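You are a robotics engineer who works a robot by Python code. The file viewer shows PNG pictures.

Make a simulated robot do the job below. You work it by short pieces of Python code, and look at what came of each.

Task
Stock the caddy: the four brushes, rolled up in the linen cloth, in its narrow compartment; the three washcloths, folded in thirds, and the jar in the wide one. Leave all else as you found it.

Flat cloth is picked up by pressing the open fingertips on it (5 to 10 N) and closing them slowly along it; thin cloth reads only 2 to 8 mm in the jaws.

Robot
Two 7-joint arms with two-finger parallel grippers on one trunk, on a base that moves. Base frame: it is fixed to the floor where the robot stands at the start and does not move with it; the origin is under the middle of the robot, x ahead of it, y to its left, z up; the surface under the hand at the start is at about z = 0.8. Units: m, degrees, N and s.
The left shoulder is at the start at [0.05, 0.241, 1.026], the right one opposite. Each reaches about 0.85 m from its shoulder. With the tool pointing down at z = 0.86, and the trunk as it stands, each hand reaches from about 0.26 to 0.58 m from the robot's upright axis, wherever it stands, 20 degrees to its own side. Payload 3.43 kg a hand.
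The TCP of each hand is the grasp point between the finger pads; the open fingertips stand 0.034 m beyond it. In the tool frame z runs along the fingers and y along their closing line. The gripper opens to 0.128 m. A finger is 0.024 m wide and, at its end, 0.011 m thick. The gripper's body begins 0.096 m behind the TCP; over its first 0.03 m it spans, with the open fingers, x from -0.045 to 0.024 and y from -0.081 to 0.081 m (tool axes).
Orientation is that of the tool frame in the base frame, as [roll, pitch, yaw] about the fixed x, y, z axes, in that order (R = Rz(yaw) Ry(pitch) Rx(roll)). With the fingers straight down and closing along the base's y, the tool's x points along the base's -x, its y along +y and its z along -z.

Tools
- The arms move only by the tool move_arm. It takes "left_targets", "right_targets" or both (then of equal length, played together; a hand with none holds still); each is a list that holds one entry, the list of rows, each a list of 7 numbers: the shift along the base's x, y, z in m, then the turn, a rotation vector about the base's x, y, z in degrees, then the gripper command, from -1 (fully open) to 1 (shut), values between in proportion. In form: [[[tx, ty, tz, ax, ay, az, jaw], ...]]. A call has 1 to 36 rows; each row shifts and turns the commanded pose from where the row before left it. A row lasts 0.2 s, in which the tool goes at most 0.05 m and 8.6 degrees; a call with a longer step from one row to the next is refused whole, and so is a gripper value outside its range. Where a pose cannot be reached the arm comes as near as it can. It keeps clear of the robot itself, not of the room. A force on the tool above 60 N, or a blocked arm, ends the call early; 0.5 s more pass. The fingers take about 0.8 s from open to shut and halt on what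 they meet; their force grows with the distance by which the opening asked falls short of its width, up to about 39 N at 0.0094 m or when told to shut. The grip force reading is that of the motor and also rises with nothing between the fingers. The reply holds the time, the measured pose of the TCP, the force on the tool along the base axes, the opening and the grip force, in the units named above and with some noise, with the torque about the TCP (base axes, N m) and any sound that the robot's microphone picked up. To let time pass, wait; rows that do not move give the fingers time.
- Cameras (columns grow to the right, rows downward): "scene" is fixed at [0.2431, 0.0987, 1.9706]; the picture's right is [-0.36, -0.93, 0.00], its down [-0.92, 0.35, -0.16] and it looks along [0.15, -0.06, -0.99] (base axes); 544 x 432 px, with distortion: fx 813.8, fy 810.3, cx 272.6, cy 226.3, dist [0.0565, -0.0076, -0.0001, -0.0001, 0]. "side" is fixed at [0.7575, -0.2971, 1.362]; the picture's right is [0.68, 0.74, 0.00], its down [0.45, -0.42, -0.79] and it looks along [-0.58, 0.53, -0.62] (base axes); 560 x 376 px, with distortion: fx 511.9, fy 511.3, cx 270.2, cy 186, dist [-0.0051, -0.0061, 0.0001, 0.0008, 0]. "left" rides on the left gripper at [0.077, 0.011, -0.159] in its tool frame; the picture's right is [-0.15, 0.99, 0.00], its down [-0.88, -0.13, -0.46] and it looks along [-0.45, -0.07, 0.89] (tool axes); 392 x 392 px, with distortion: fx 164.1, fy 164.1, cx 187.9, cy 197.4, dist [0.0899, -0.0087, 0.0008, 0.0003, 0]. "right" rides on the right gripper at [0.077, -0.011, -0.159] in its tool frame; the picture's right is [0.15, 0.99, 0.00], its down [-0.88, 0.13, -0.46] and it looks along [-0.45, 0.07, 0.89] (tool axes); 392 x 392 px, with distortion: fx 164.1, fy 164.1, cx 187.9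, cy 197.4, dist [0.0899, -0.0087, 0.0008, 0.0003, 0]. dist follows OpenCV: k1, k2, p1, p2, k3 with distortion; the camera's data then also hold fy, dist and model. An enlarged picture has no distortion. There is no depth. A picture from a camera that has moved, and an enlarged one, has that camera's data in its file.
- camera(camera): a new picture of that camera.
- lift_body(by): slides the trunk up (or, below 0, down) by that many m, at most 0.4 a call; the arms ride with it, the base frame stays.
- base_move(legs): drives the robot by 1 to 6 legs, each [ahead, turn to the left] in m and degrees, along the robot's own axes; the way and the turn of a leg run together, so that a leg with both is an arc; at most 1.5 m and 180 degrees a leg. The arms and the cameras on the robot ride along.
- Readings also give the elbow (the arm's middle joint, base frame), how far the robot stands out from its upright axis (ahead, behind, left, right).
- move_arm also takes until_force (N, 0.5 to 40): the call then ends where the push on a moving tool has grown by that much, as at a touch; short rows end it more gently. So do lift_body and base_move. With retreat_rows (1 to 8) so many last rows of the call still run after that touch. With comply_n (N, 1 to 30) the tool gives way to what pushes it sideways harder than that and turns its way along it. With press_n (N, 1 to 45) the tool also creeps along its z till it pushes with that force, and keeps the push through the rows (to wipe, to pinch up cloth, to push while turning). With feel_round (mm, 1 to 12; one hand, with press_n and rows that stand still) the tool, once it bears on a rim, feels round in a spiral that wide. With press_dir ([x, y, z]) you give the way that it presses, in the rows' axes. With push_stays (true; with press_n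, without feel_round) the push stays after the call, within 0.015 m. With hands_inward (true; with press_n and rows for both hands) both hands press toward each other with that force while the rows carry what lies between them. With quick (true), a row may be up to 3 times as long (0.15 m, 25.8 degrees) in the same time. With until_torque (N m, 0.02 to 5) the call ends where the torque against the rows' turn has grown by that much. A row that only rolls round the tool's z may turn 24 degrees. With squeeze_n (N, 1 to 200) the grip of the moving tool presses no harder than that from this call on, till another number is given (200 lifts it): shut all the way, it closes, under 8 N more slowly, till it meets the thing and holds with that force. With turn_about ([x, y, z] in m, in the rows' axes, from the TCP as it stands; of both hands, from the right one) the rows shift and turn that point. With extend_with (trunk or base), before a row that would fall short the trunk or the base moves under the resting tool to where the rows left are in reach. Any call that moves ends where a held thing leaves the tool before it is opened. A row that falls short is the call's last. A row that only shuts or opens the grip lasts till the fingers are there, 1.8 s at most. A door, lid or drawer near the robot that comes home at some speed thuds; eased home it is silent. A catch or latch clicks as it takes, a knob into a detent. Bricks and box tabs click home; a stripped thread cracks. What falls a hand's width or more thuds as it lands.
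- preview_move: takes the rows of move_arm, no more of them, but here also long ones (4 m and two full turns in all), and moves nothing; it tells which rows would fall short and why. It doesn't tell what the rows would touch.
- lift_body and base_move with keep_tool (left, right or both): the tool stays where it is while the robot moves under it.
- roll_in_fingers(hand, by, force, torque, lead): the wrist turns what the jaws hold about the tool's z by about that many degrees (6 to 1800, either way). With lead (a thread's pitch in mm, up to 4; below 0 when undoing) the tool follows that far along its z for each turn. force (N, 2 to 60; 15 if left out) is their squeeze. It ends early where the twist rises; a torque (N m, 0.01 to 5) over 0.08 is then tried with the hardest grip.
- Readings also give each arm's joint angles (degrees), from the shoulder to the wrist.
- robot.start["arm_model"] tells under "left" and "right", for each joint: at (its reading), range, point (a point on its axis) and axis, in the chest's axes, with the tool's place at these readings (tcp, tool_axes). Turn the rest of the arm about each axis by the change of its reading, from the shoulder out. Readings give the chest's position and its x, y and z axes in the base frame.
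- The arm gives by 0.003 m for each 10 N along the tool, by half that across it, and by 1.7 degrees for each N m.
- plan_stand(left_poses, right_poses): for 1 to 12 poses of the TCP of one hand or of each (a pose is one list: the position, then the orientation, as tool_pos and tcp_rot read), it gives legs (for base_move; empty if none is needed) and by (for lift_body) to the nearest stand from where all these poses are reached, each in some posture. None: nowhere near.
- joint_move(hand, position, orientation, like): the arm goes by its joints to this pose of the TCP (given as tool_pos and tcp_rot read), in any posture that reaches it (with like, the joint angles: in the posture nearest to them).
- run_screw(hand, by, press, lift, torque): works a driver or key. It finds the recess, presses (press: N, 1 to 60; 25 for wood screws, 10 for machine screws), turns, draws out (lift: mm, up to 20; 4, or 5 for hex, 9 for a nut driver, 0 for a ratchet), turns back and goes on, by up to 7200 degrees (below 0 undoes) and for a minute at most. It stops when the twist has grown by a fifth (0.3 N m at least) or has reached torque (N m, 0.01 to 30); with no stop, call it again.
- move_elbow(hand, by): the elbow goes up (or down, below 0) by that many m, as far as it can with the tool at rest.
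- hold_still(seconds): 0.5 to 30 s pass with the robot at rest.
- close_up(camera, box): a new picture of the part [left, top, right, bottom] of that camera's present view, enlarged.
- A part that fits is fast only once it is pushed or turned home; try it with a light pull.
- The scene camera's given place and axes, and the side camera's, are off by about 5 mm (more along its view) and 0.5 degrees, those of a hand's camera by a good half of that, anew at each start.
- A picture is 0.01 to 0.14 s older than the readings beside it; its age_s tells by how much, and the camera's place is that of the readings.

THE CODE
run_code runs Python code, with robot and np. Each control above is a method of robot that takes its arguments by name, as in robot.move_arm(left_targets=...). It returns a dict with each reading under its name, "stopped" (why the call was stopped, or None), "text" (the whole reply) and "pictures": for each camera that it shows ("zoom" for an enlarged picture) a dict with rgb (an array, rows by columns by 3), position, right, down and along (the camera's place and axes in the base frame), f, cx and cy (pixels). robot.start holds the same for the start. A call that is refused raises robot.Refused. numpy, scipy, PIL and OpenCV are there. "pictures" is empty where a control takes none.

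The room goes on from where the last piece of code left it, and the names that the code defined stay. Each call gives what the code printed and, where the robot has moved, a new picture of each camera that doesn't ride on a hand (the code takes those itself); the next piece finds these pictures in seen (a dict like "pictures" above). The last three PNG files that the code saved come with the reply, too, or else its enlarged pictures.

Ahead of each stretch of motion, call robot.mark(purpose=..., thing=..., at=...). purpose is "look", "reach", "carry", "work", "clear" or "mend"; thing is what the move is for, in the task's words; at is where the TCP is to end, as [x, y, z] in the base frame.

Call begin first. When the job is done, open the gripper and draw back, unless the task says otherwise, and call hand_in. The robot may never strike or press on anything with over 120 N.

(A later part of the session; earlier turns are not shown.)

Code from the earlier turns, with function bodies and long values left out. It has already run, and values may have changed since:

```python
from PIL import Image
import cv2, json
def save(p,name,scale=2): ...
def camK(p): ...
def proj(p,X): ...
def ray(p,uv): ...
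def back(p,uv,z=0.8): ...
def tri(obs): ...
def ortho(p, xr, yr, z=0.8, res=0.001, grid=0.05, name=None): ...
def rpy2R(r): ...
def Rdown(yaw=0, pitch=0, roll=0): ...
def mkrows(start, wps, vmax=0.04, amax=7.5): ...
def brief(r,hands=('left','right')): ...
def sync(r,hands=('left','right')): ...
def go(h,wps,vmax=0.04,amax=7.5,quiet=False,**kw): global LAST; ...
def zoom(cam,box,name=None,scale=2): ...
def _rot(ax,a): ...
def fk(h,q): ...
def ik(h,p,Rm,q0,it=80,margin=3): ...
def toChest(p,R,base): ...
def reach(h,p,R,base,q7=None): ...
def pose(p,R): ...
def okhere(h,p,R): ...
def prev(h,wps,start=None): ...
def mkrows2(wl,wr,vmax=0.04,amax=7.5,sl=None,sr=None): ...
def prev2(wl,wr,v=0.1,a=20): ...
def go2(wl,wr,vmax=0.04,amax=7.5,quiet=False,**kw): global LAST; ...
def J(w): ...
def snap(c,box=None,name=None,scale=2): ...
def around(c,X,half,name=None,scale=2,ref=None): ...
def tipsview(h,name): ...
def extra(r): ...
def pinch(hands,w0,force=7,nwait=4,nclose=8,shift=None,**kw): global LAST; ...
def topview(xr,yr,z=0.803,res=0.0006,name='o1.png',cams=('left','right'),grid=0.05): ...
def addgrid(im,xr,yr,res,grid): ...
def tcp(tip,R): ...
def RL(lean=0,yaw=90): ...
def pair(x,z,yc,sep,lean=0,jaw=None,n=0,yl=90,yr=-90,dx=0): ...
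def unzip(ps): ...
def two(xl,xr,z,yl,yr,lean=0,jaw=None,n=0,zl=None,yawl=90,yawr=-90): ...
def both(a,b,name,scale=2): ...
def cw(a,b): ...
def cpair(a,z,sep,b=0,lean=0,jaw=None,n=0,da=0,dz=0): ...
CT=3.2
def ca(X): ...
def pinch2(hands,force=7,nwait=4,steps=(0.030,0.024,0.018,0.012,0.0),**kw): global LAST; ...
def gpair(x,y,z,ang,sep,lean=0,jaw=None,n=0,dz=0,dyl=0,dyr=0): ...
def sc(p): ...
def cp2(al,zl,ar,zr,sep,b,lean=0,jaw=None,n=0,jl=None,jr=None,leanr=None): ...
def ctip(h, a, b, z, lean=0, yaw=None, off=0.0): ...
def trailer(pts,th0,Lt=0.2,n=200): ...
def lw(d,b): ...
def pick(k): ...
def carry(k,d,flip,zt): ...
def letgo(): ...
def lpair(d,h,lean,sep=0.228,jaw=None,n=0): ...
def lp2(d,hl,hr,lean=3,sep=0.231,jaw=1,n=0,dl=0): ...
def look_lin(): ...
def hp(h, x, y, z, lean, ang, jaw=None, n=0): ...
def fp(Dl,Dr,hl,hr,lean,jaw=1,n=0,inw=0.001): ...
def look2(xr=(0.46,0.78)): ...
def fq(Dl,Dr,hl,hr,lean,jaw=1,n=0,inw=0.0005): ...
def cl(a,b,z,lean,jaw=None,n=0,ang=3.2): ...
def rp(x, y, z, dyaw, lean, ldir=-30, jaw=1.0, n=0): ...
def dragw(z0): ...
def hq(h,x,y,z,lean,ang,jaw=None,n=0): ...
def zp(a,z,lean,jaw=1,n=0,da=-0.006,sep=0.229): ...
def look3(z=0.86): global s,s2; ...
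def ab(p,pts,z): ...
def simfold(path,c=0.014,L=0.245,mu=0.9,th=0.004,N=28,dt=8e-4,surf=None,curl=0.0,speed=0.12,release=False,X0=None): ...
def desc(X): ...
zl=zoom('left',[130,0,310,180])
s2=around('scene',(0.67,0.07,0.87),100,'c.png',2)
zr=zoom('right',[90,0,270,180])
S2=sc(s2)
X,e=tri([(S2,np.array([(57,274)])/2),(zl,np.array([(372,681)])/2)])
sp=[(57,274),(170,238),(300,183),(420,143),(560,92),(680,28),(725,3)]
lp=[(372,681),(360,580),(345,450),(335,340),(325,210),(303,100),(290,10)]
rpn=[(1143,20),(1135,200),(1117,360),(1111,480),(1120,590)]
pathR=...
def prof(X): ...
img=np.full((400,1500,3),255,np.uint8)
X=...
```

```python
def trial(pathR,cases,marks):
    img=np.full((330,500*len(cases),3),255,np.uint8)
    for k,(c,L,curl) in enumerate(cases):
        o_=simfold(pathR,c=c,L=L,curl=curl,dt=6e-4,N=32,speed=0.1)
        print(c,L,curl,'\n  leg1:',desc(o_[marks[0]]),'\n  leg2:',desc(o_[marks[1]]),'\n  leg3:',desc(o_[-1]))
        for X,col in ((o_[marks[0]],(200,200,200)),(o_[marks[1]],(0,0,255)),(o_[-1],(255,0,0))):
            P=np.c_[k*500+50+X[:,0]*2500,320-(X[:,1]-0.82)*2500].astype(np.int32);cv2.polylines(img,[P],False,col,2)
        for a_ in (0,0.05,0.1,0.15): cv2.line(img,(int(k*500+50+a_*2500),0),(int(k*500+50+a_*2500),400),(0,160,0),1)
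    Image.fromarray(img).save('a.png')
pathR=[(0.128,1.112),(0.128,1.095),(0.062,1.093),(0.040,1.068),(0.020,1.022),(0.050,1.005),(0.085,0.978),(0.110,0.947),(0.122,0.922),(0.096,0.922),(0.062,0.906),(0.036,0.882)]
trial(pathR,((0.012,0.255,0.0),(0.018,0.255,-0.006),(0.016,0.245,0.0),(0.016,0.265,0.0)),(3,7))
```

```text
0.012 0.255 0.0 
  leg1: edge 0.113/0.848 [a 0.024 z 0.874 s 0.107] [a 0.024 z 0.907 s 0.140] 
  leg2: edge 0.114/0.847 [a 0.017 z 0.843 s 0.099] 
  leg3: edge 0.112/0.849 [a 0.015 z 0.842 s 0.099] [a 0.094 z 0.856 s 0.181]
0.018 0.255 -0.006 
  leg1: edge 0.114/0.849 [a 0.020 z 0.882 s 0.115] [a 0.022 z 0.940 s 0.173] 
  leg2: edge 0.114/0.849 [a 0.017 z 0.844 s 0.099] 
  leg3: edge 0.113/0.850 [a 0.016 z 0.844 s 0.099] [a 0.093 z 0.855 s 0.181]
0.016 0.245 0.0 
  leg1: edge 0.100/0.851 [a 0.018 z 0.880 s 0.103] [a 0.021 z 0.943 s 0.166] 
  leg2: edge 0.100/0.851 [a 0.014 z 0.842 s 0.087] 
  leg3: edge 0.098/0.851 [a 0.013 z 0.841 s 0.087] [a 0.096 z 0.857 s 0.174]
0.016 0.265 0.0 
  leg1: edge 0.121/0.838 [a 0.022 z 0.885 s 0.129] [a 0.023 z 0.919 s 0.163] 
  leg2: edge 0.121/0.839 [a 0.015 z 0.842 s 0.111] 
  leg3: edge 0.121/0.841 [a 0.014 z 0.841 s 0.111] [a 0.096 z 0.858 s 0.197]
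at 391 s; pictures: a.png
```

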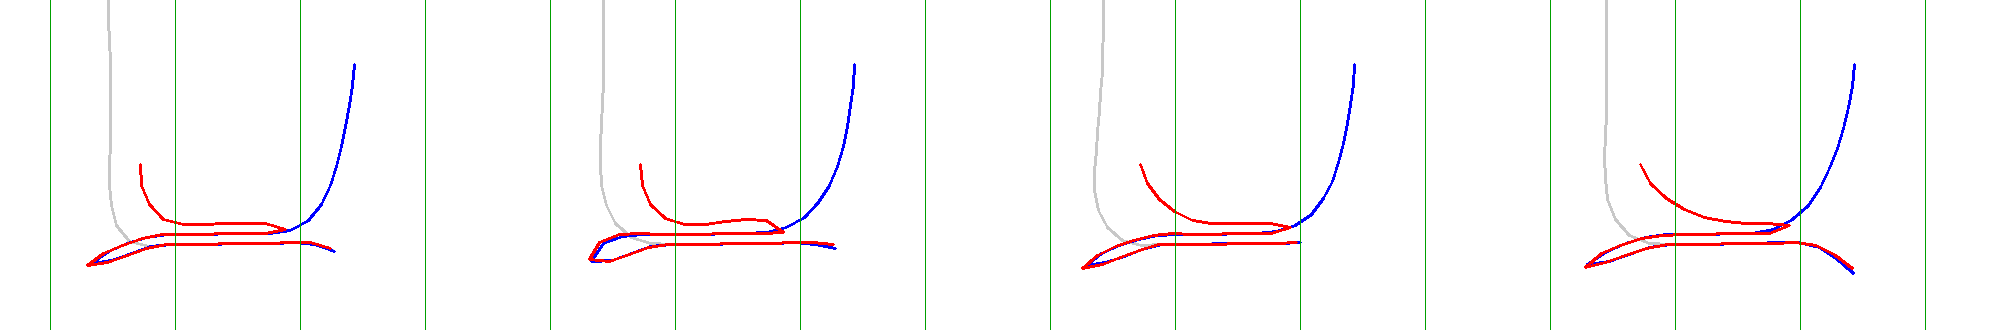

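```python
B=-0.004
def zq(a,z,lean,jaw=1,n=0,dz=-0.026,dal=0.0,sep=0.228): return cp2(a+dal,z+dz,a,z,sep,B,lean,jaw,n)
ps=[zq(0.126,1.114,15,n=4,dz=-0.018),zq(0.128,1.096,15,n=3),zq(0.062,1.094,13,n=6),zq(0.042,1.070,11,n=3),zq(0.027,1.036,9,n=4)]
wl,wr=unzip(ps)
t=prev2(wl,wr);print(t[:500])
if 'every row' in t:
    robot.mark(purpose='work',thing='pink washcloth',at=[round(float(v),3) for v in wl[-1][0]])
    r=go2(wl,wr,vmax=0.02)
    zl=zoom('left',[100,0,300,200]);zr=zoom('right',[90,0,290,200]);both(zl,zr,'a.png',2)
    s=zoom('side',[440,260,560,376],'b.png',1.5)
    topview((0.58,0.80),(-0.11,0.25),z=0.85,res=0.0004,name='c.png',cams=('left','right'),grid=0.02)
```

```text
every row is in reach
t=395.2 stopped=None
 left pos [0.6193, 0.1819, 1.0436] rot [-171.1, 0.1, -86.5] F [0.2, -1.2, -1.7] open 0.0036 grip 38.6 q [116, 41, -100, 89, -76, 90, -52]
 right pos [0.6322, -0.0459, 1.0698] rot [170.9, -0.1, 93.2] F [0.4, 0.8, 0.5] open 0.0029 grip 11.2 q [114, 9, -91, 78, -76, 96, -12]
['stops so far: 1']
at 396 s; pictures: scene, side, a.png, b.png, c.png
```

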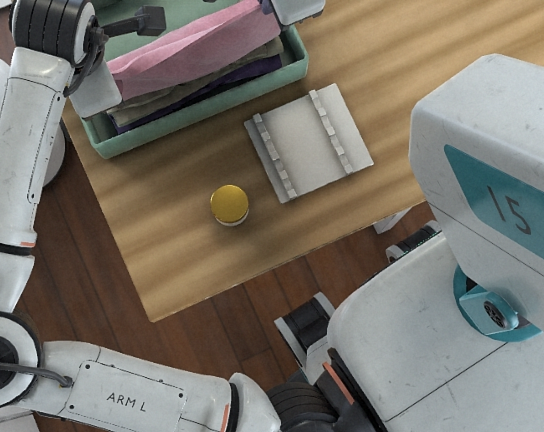

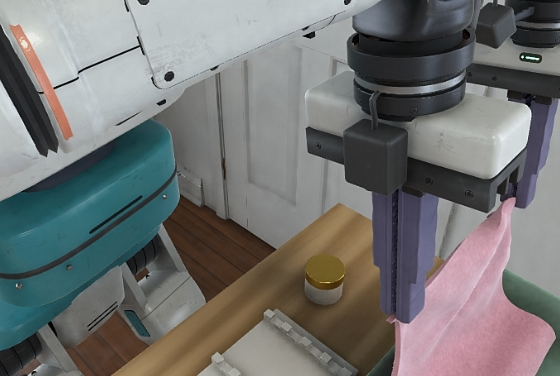

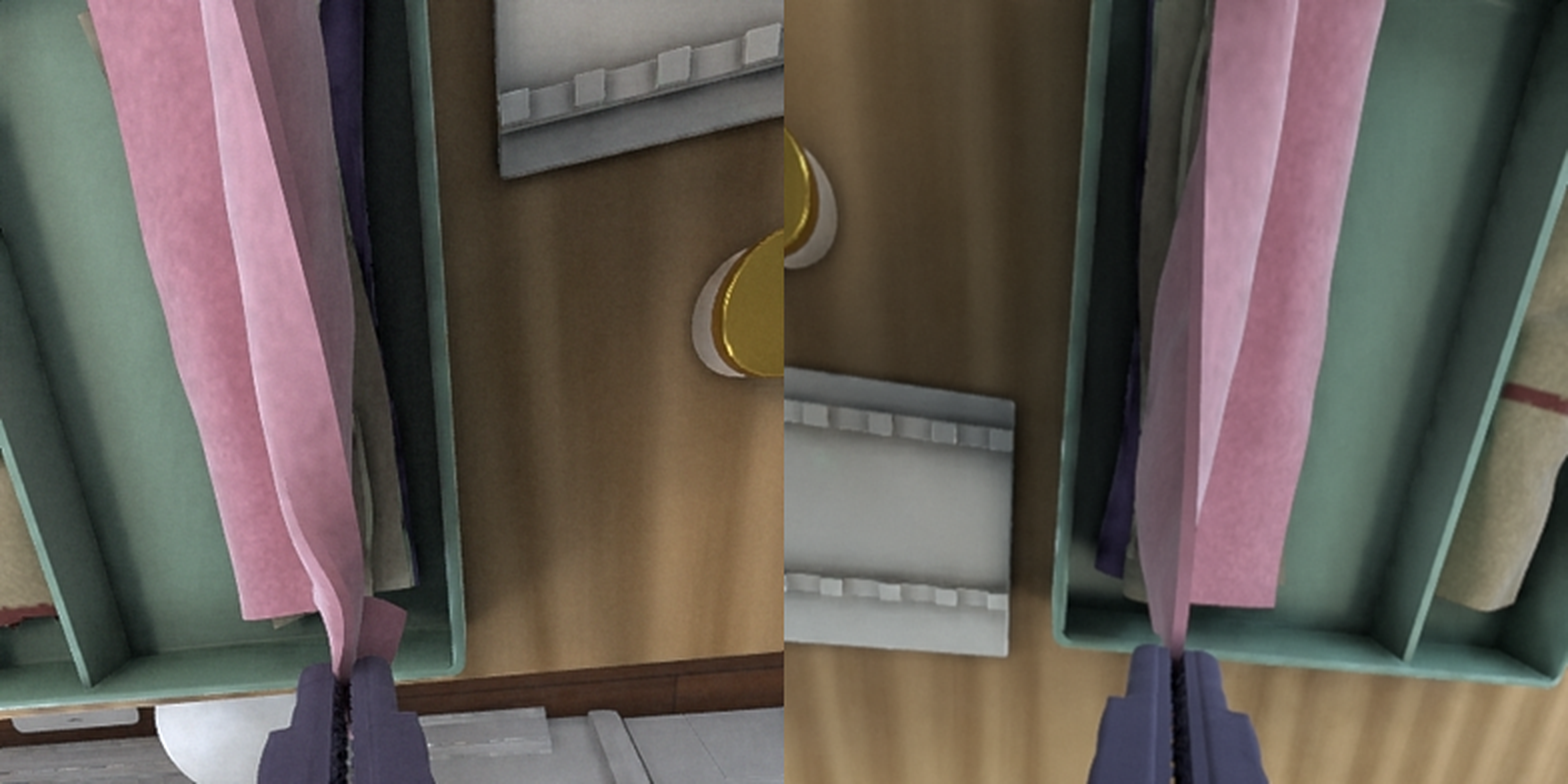

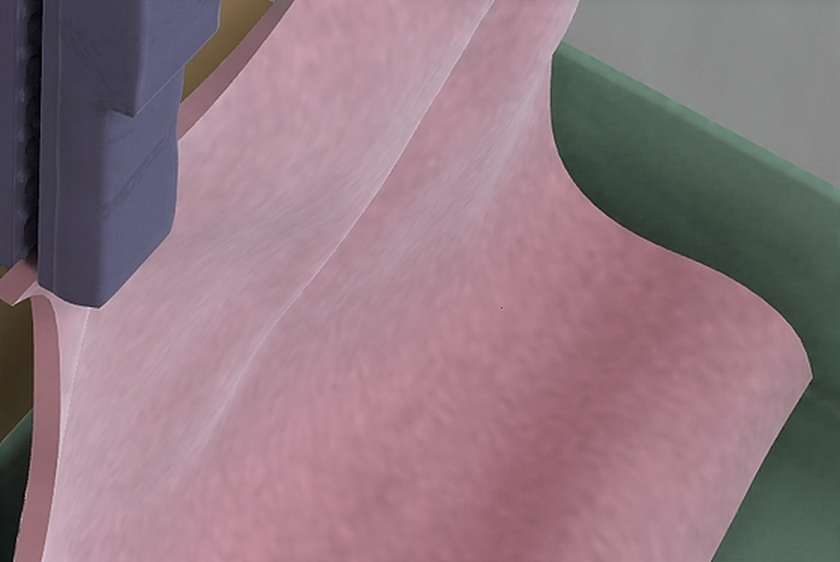

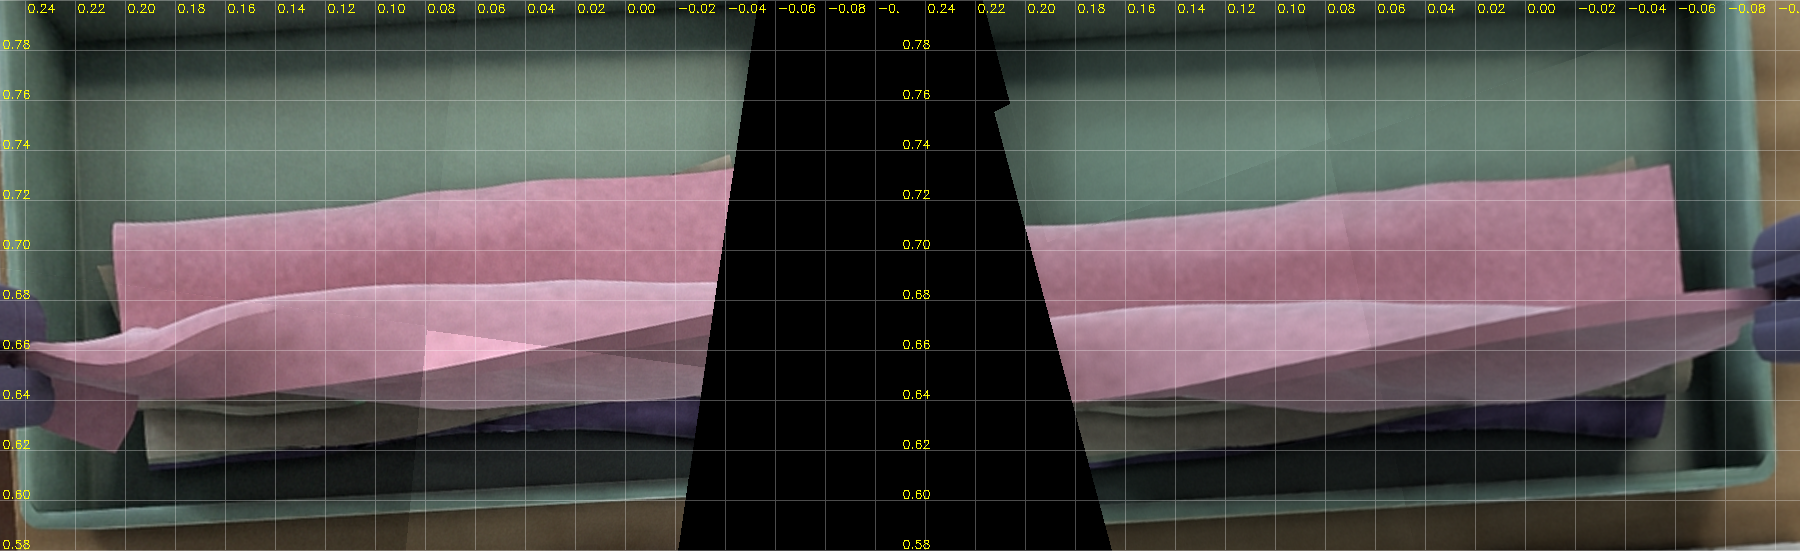

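```python
X,e=tri([(zl,np.array([(243,620)])/2),(s,np.array([(812,378)])/1.5)]);print(np.round(ca(X),3),e)
# side edge profile from side camera, on the plane b=0.128
c0,D=ray(s,np.array([(812,378),(800,340),(760,295),(700,260),(640,235),(590,205),(558,160),(550,110),(555,55)])/1.5)
nb=np.array([-np.sin(np.radians(CT)),np.cos(np.radians(CT)),0]);P0=np.array([*cw(0,ca(X)[0][1]),0])
tt=((P0-c0)@nb)/(D@nb);Q=c0+D*tt[:,None];print(np.round(ca(Q),3))
s2=around('scene',(0.67,0.07,0.87),100,'c.png',2)
```

```text
[[0.12  0.132 0.836]] [0.0005718724868856139, 0.0005718724868857647]
[[0.12  0.132 0.837]
 [0.114 0.132 0.846]
 [0.102 0.132 0.853]
 [0.087 0.132 0.853]
 [0.072 0.132 0.85 ]
 [0.059 0.132 0.851]
 [0.048 0.132 0.86 ]
 [0.042 0.132 0.874]
 [0.038 0.132 0.892]]
at 396 s; pictures: c.png
```

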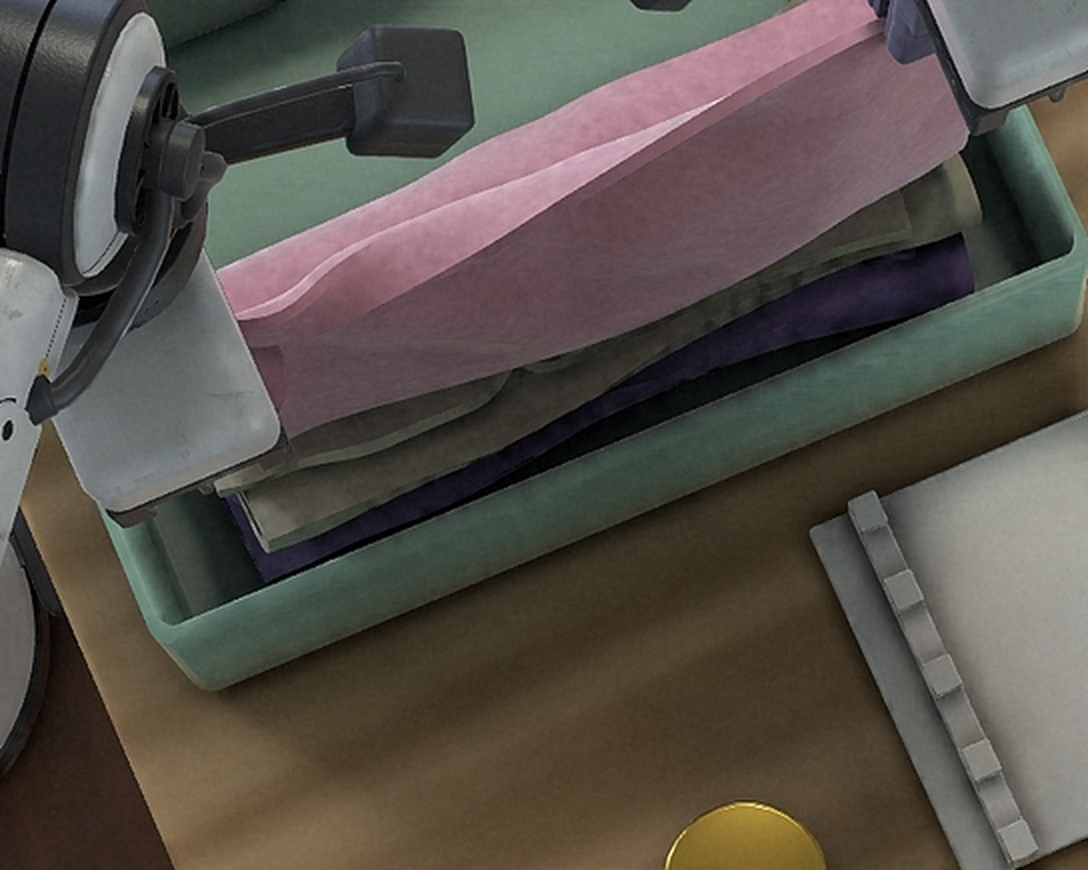

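```python
pathR=[(0.126,1.114),(0.128,1.096),(0.062,1.094),(0.042,1.070),(0.027,1.036),(0.060,1.024),(0.095,0.995),(0.120,0.960),(0.133,0.925),(0.108,0.926),(0.075,0.912),(0.046,0.884)]
trial(pathR,((0.012,0.26,0.0),(0.018,0.26,0.0),(0.015,0.255,0.0),(0.015,0.265,0.0)),(3,7))
```

```text
0.012 0.26 0.0 
  leg1: edge 0.116/0.843  
  leg2: edge 0.116/0.843 [a 0.026 z 0.846 s 0.092] 
  leg3: edge 0.114/0.846 [a 0.024 z 0.844 s 0.092] [a 0.112 z 0.859 s 0.185]
0.018 0.26 0.0 
  leg1: edge 0.118/0.845  
  leg2: edge 0.118/0.846 [a 0.027 z 0.848 s 0.092] [a 0.133 z 0.917 s 0.252] 
  leg3: edge 0.117/0.846 [a 0.026 z 0.848 s 0.092] [a 0.106 z 0.865 s 0.185]
0.015 0.255 0.0 
  leg1: edge 0.113/0.850  
  leg2: edge 0.114/0.849 [a 0.024 z 0.845 s 0.091] 
  leg3: edge 0.112/0.850 [a 0.022 z 0.844 s 0.091] [a 0.110 z 0.858 s 0.181]
0.015 0.265 0.0 
  leg1: edge 0.120/0.839  
  leg2: edge 0.120/0.839 [a 0.027 z 0.856 s 0.103] 
  leg3: edge 0.120/0.842 [a 0.025 z 0.854 s 0.103] [a 0.109 z 0.857 s 0.188]
at 396 s; pictures: a.png
```

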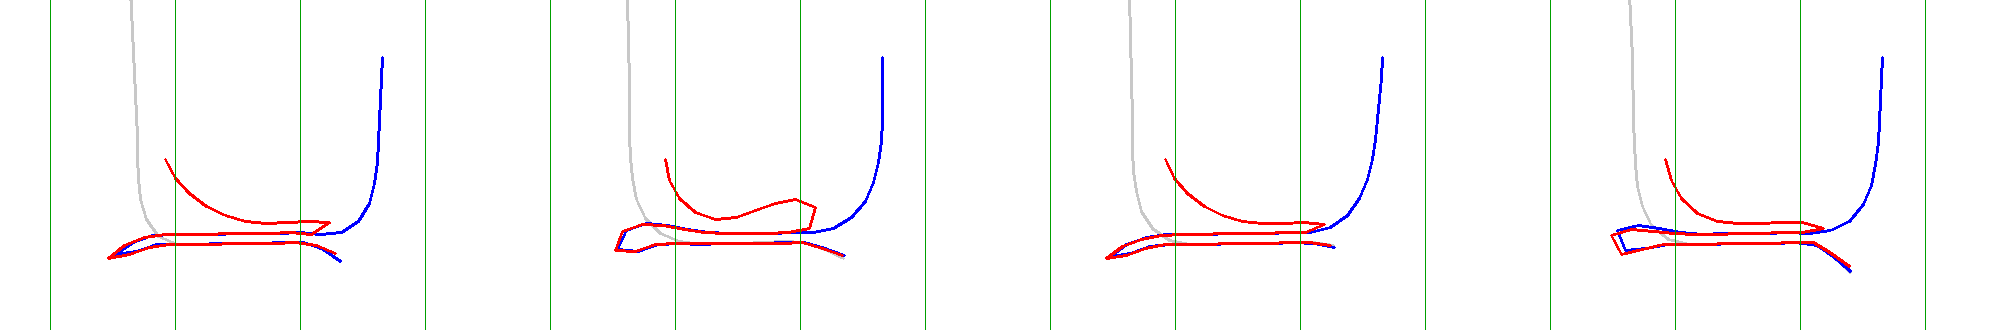

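```python
ps=[zq(0.060,1.024,10,n=3),zq(0.095,0.995,10,n=4),zq(0.119,0.960,10,n=3),zq(0.131,0.928,10,n=3,dal=-0.003)]
wl,wr=unzip(ps)
t=prev2(wl,wr);print(t[:500])
if 'every row' in t:
    robot.mark(purpose='work',thing='pink washcloth',at=[round(float(v),3) for v in wl[-1][0]])
    r=go2(wl,wr,vmax=0.02)
    zl=zoom('left',[100,20,300,220]);zr=zoom('right',[90,20,290,220]);both(zl,zr,'a.png',2)
    s2=around('scene',(0.67,0.07,0.87),100,'c.png',2)
    topview((0.58,0.80),(-0.11,0.25),z=0.858,res=0.0004,name='b.png',cams=('left','right'),grid=0.02)
```

```text
every row is in reach
t=399.2 stopped=None
 left pos [0.7194, 0.1877, 0.9357] rot [-170.0, 0.1, -86.7] F [-0.7, -1.5, -0.6] open 0.0036 grip 39.2 q [101, 28, -104, 65, -82, 78, -63]
 right pos [0.7351, -0.0399, 0.9615] rot [170.0, -0.1, 93.3] F [-1.7, 1.2, -0.2] open 0.0029 grip 10.9 q [102, 4, -98, 58, -86, 86, -28]
['stops so far: 1']
at 400 s; pictures: scene, side, a.png, c.png, b.png
```

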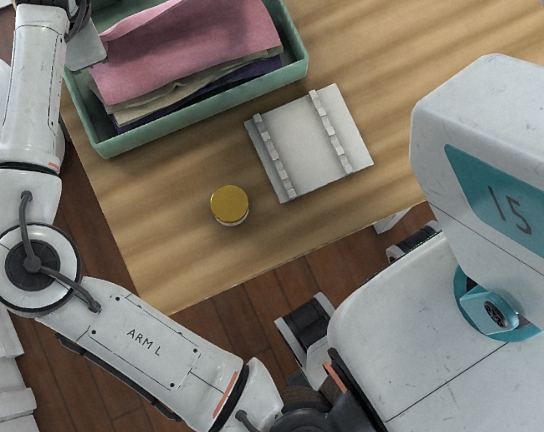

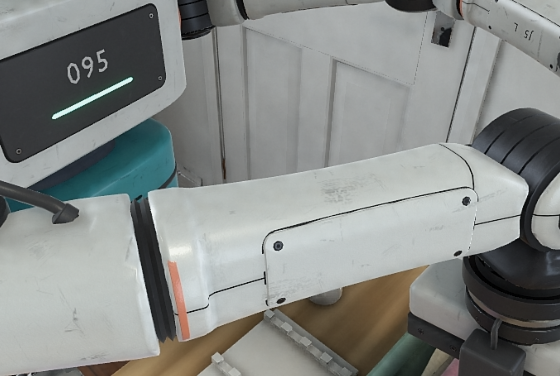

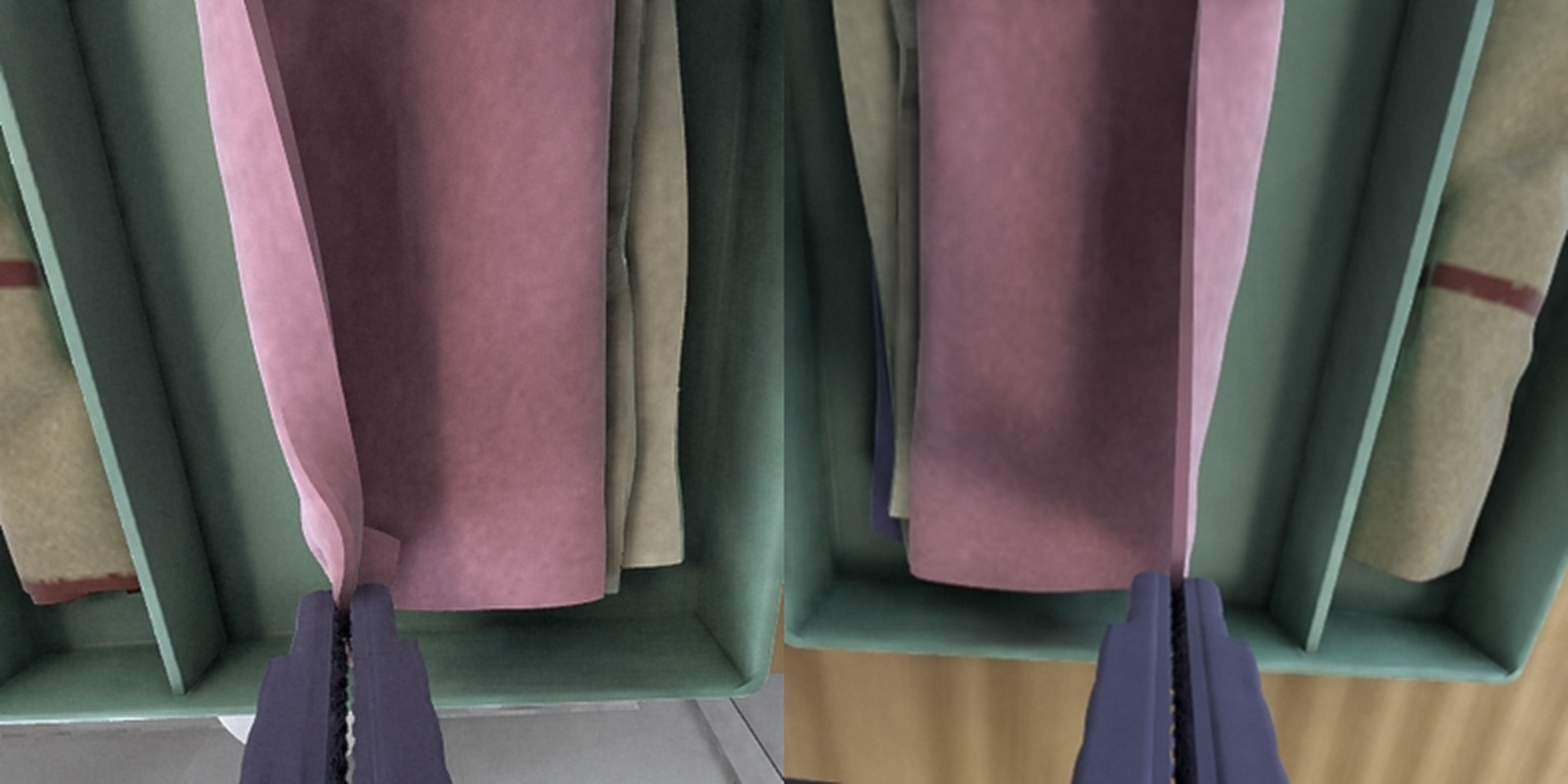

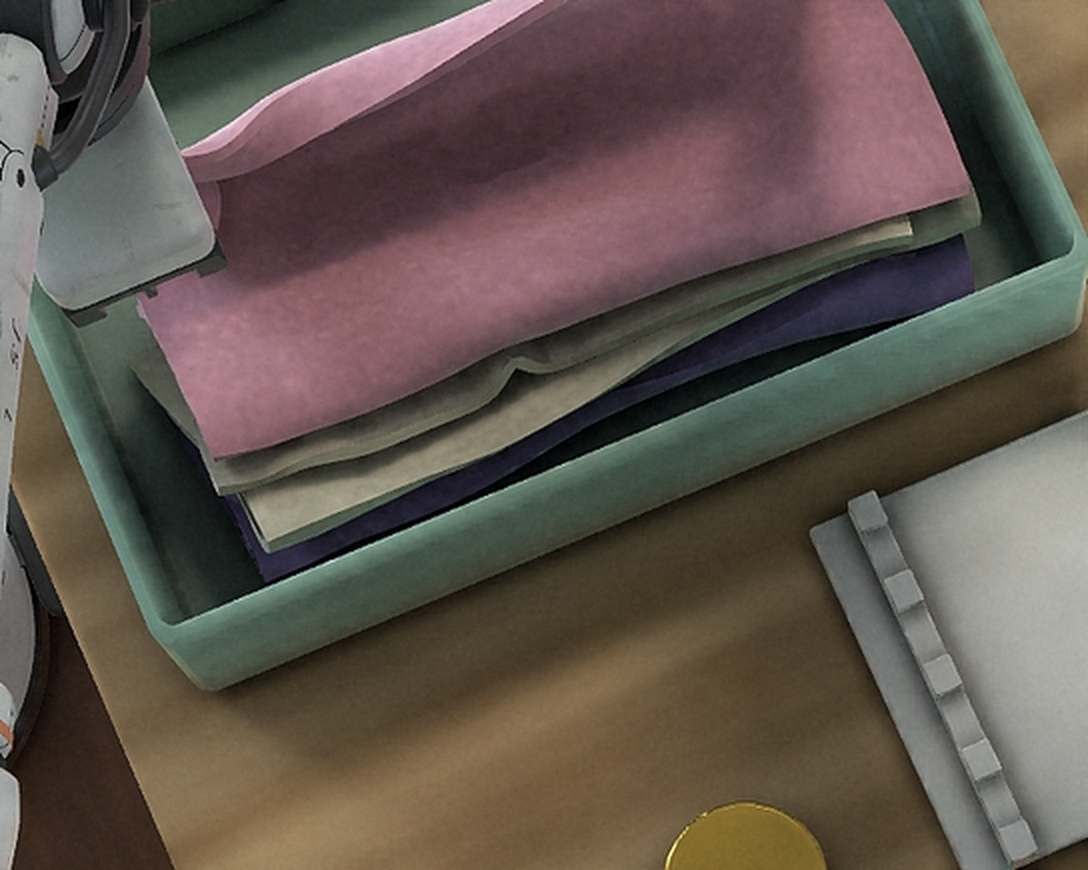

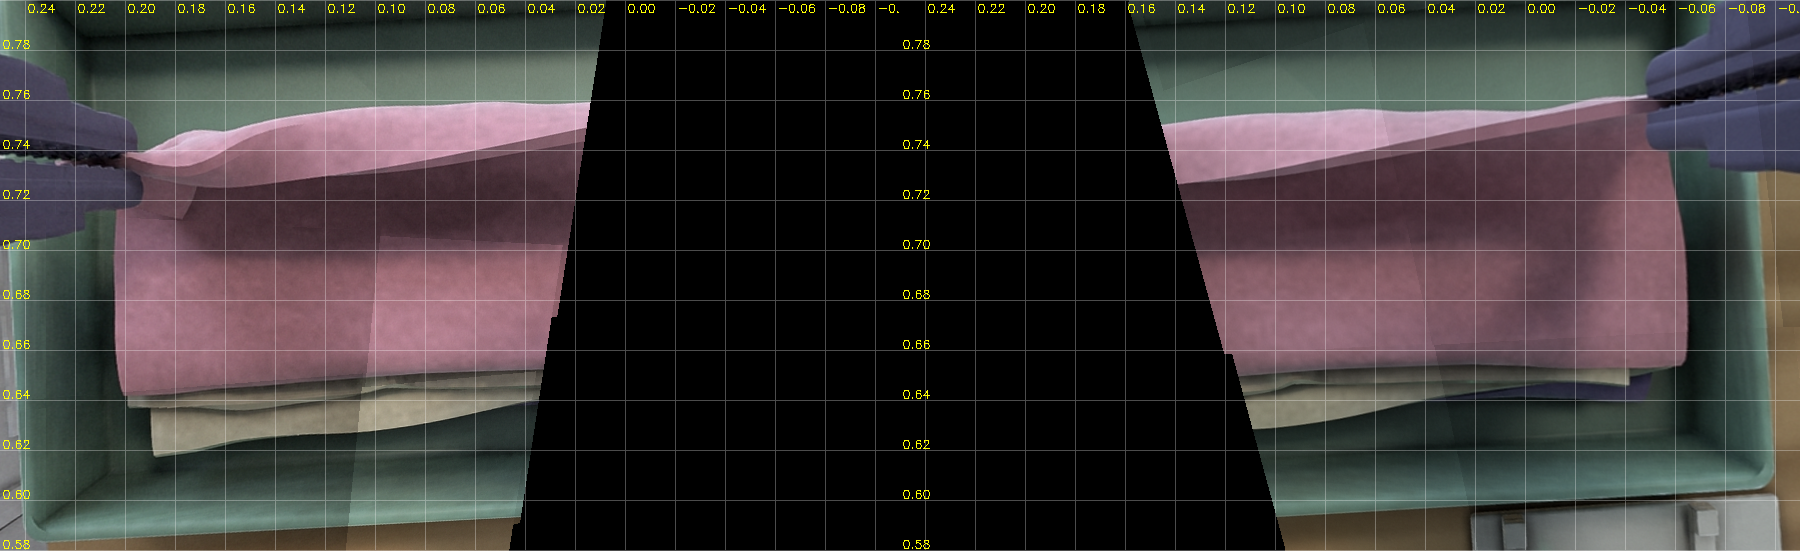

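```python
def z3(al,zl_,ar,zr_,lean,jaw=1,n=0,**k): return cp2(al,zl_,ar,zr_,0.228,B,lean,jaw,n,**k)
ps=[z3(0.116,0.906,0.108,0.930,13,n=3),z3(0.096,0.899,0.078,0.915,17,n=3),z3(0.080,0.886,0.056,0.891,21,n=3),z3(0.077,0.877,0.052,0.877,23,n=2)]
wl,wr=unzip(ps)
t=prev2(wl,wr);print(t[:500])
if 'every row' in t:
    robot.mark(purpose='work',thing='pink washcloth',at=[round(float(v),3) for v in wl[-1][0]])
    r=go2(wl,wr,vmax=0.02)
    zl=zoom('left',[80,20,280,220]);zr=zoom('right',[110,20,310,220]);both(zl,zr,'a.png',2)
    topview((0.58,0.80),(-0.11,0.25),z=0.866,res=0.0004,name='b.png',cams=('left','right'),grid=0.02)
```

```text
every row is in reach
t=402.2 stopped=None
 left pos [0.6618, 0.185, 0.9081] rot [-157.0, -0.2, -86.9] F [-1.5, -1.8, -1.1] open 0.0036 grip 39.4 q [104, 45, -109, 99, -99, 63, -42]
 right pos [0.6493, -0.0446, 0.9083] rot [157.1, -0.1, 93.2] F [-1.1, -0.3, 0.9] open 0.0029 grip 11.4 q [103, 11, -106, 95, -101, 77, 6]
['stops so far: 1']
at 402 s; pictures: scene, side, a.png, b.png
```

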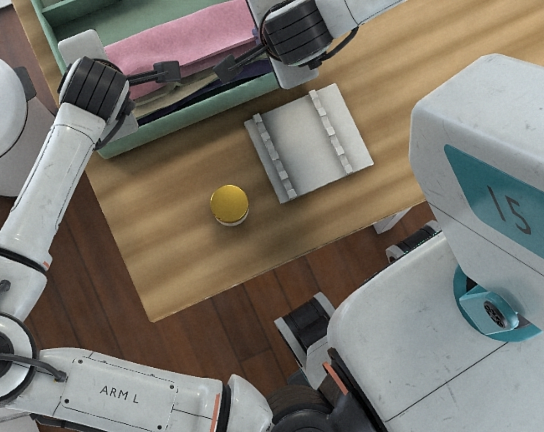

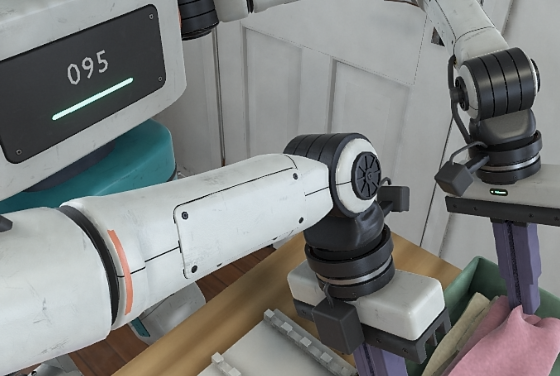

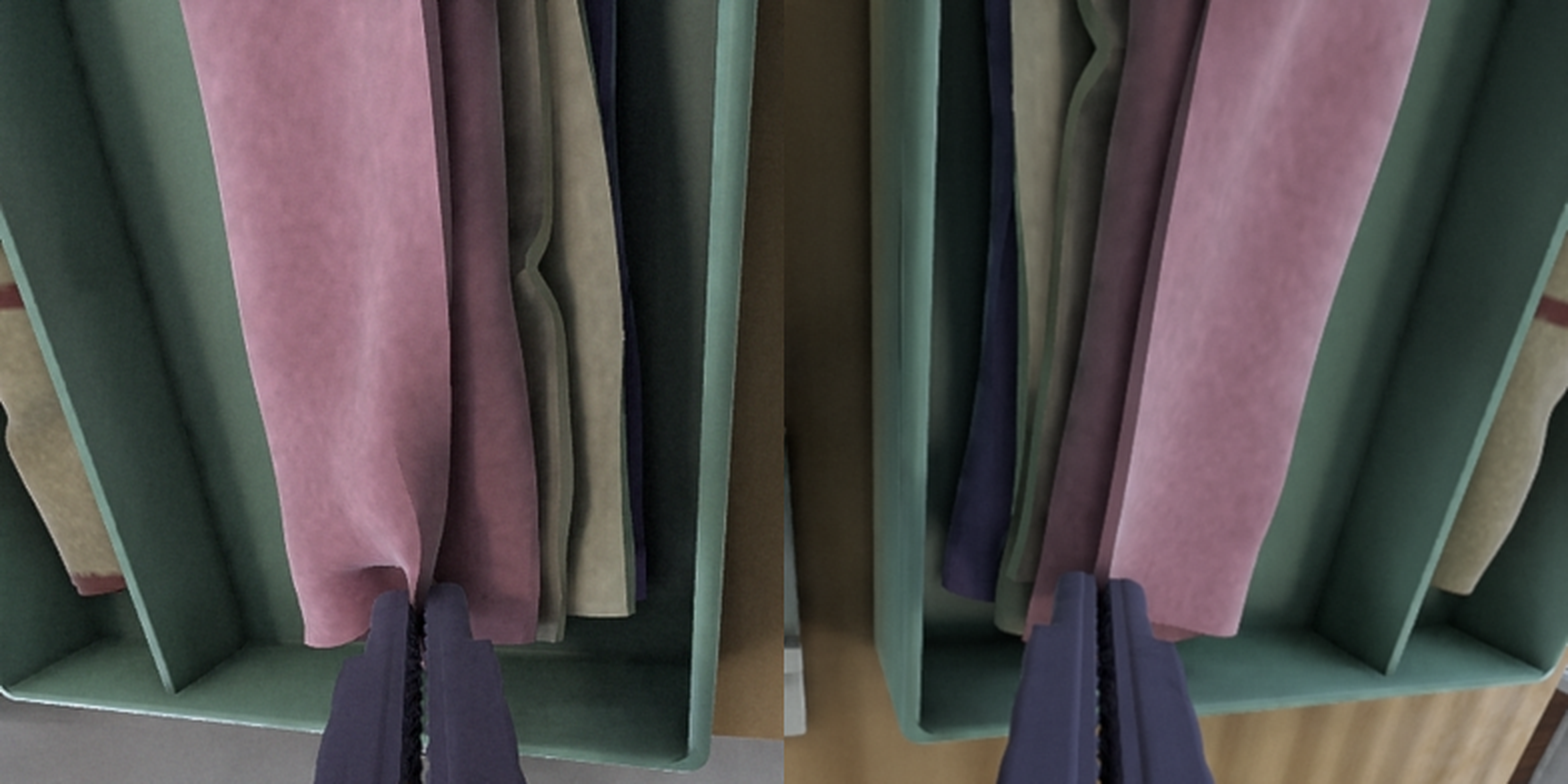

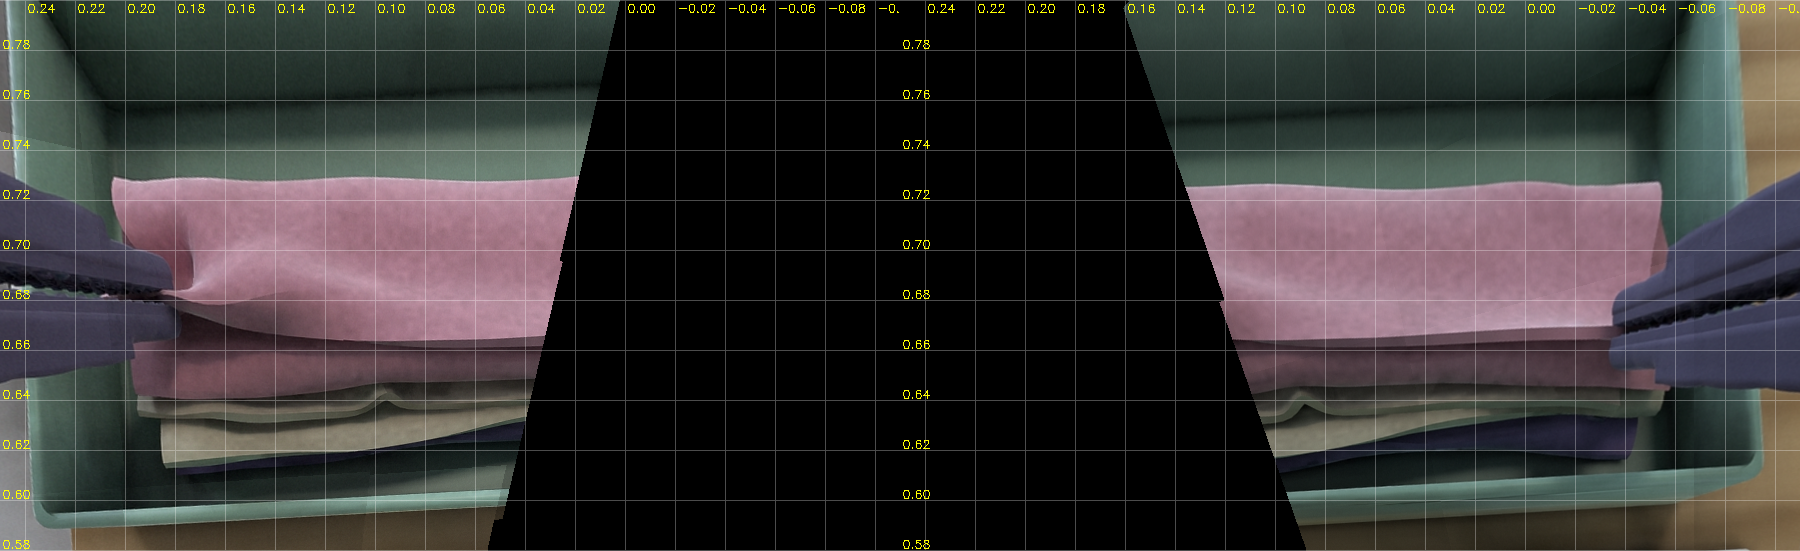

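```python
s=zoom('side',[470,280,560,350],'b.png',2)
a=zoom('left',[150,130,230,210],'a.png',2)
```

```text
at 402 s; pictures: b.png, a.png
```

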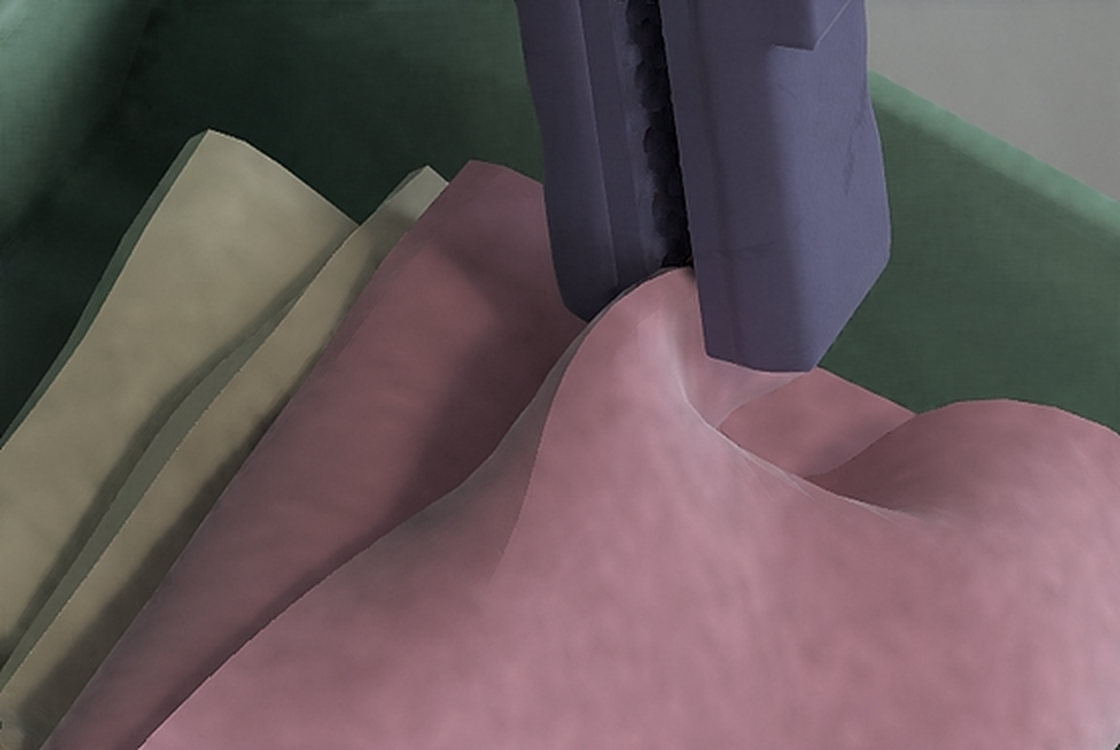

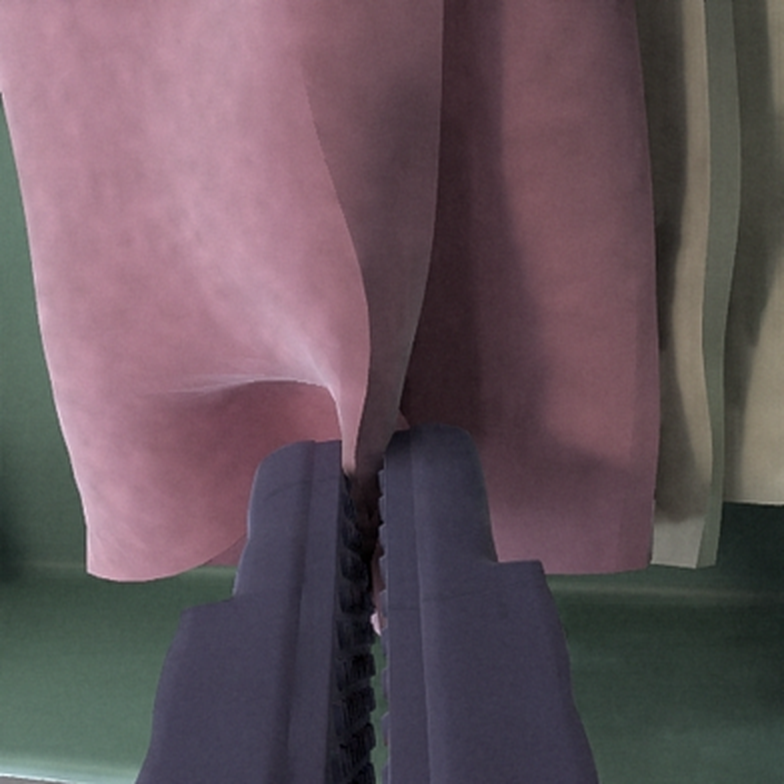

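```python
robot.mark(purpose='clear',thing='pink washcloth',at=[0.63,0.185,0.97])
ps=[z3(0.072,0.875,0.050,0.875,23,jaw=J(0.018),n=3),z3(0.060,0.877,0.044,0.877,23,jaw=J(0.022),n=2),z3(0.040,0.882,0.034,0.884,22,jaw=J(0.024),n=3),z3(0.030,0.905,0.028,0.907,19,jaw=J(0.024),n=2),z3(0.045,0.945,0.045,0.945,12,jaw=J(0.03),n=3)]
wl,wr=unzip(ps)
t=prev2(wl,wr);print(t[:500])
if 'every row' in t:
    r=go2(wl,wr,vmax=0.02)
    zl=zoom('left',[80,0,300,220]);zr=zoom('right',[90,0,310,220]);both(zl,zr,'a.png',2)
    topview((0.58,0.82),(-0.11,0.25),z=0.866,res=0.0004,name='b.png',cams=('left','right'),grid=0.02)
    s=zoom('side',[450,270,560,376],'c.png',1.5)
```

```text
every row is in reach
t=405.4 stopped=None
 left pos [0.635, 0.1829, 0.9789] rot [-168.1, -0.2, -86.9] F [-0.1, -1.1, -1.7] open 0.0296 grip 0.0 q [112, 42, -106, 93, -82, 79, -50]
 right pos [0.6481, -0.0451, 0.9783] rot [168.2, 0.0, 93.3] F [-2.0, 0.4, -0.9] open 0.0299 grip 0.1 q [107, 11, -97, 84, -85, 86, -8]
['stops so far: 1']
at 405 s; pictures: scene, side, a.png, b.png, c.png
```

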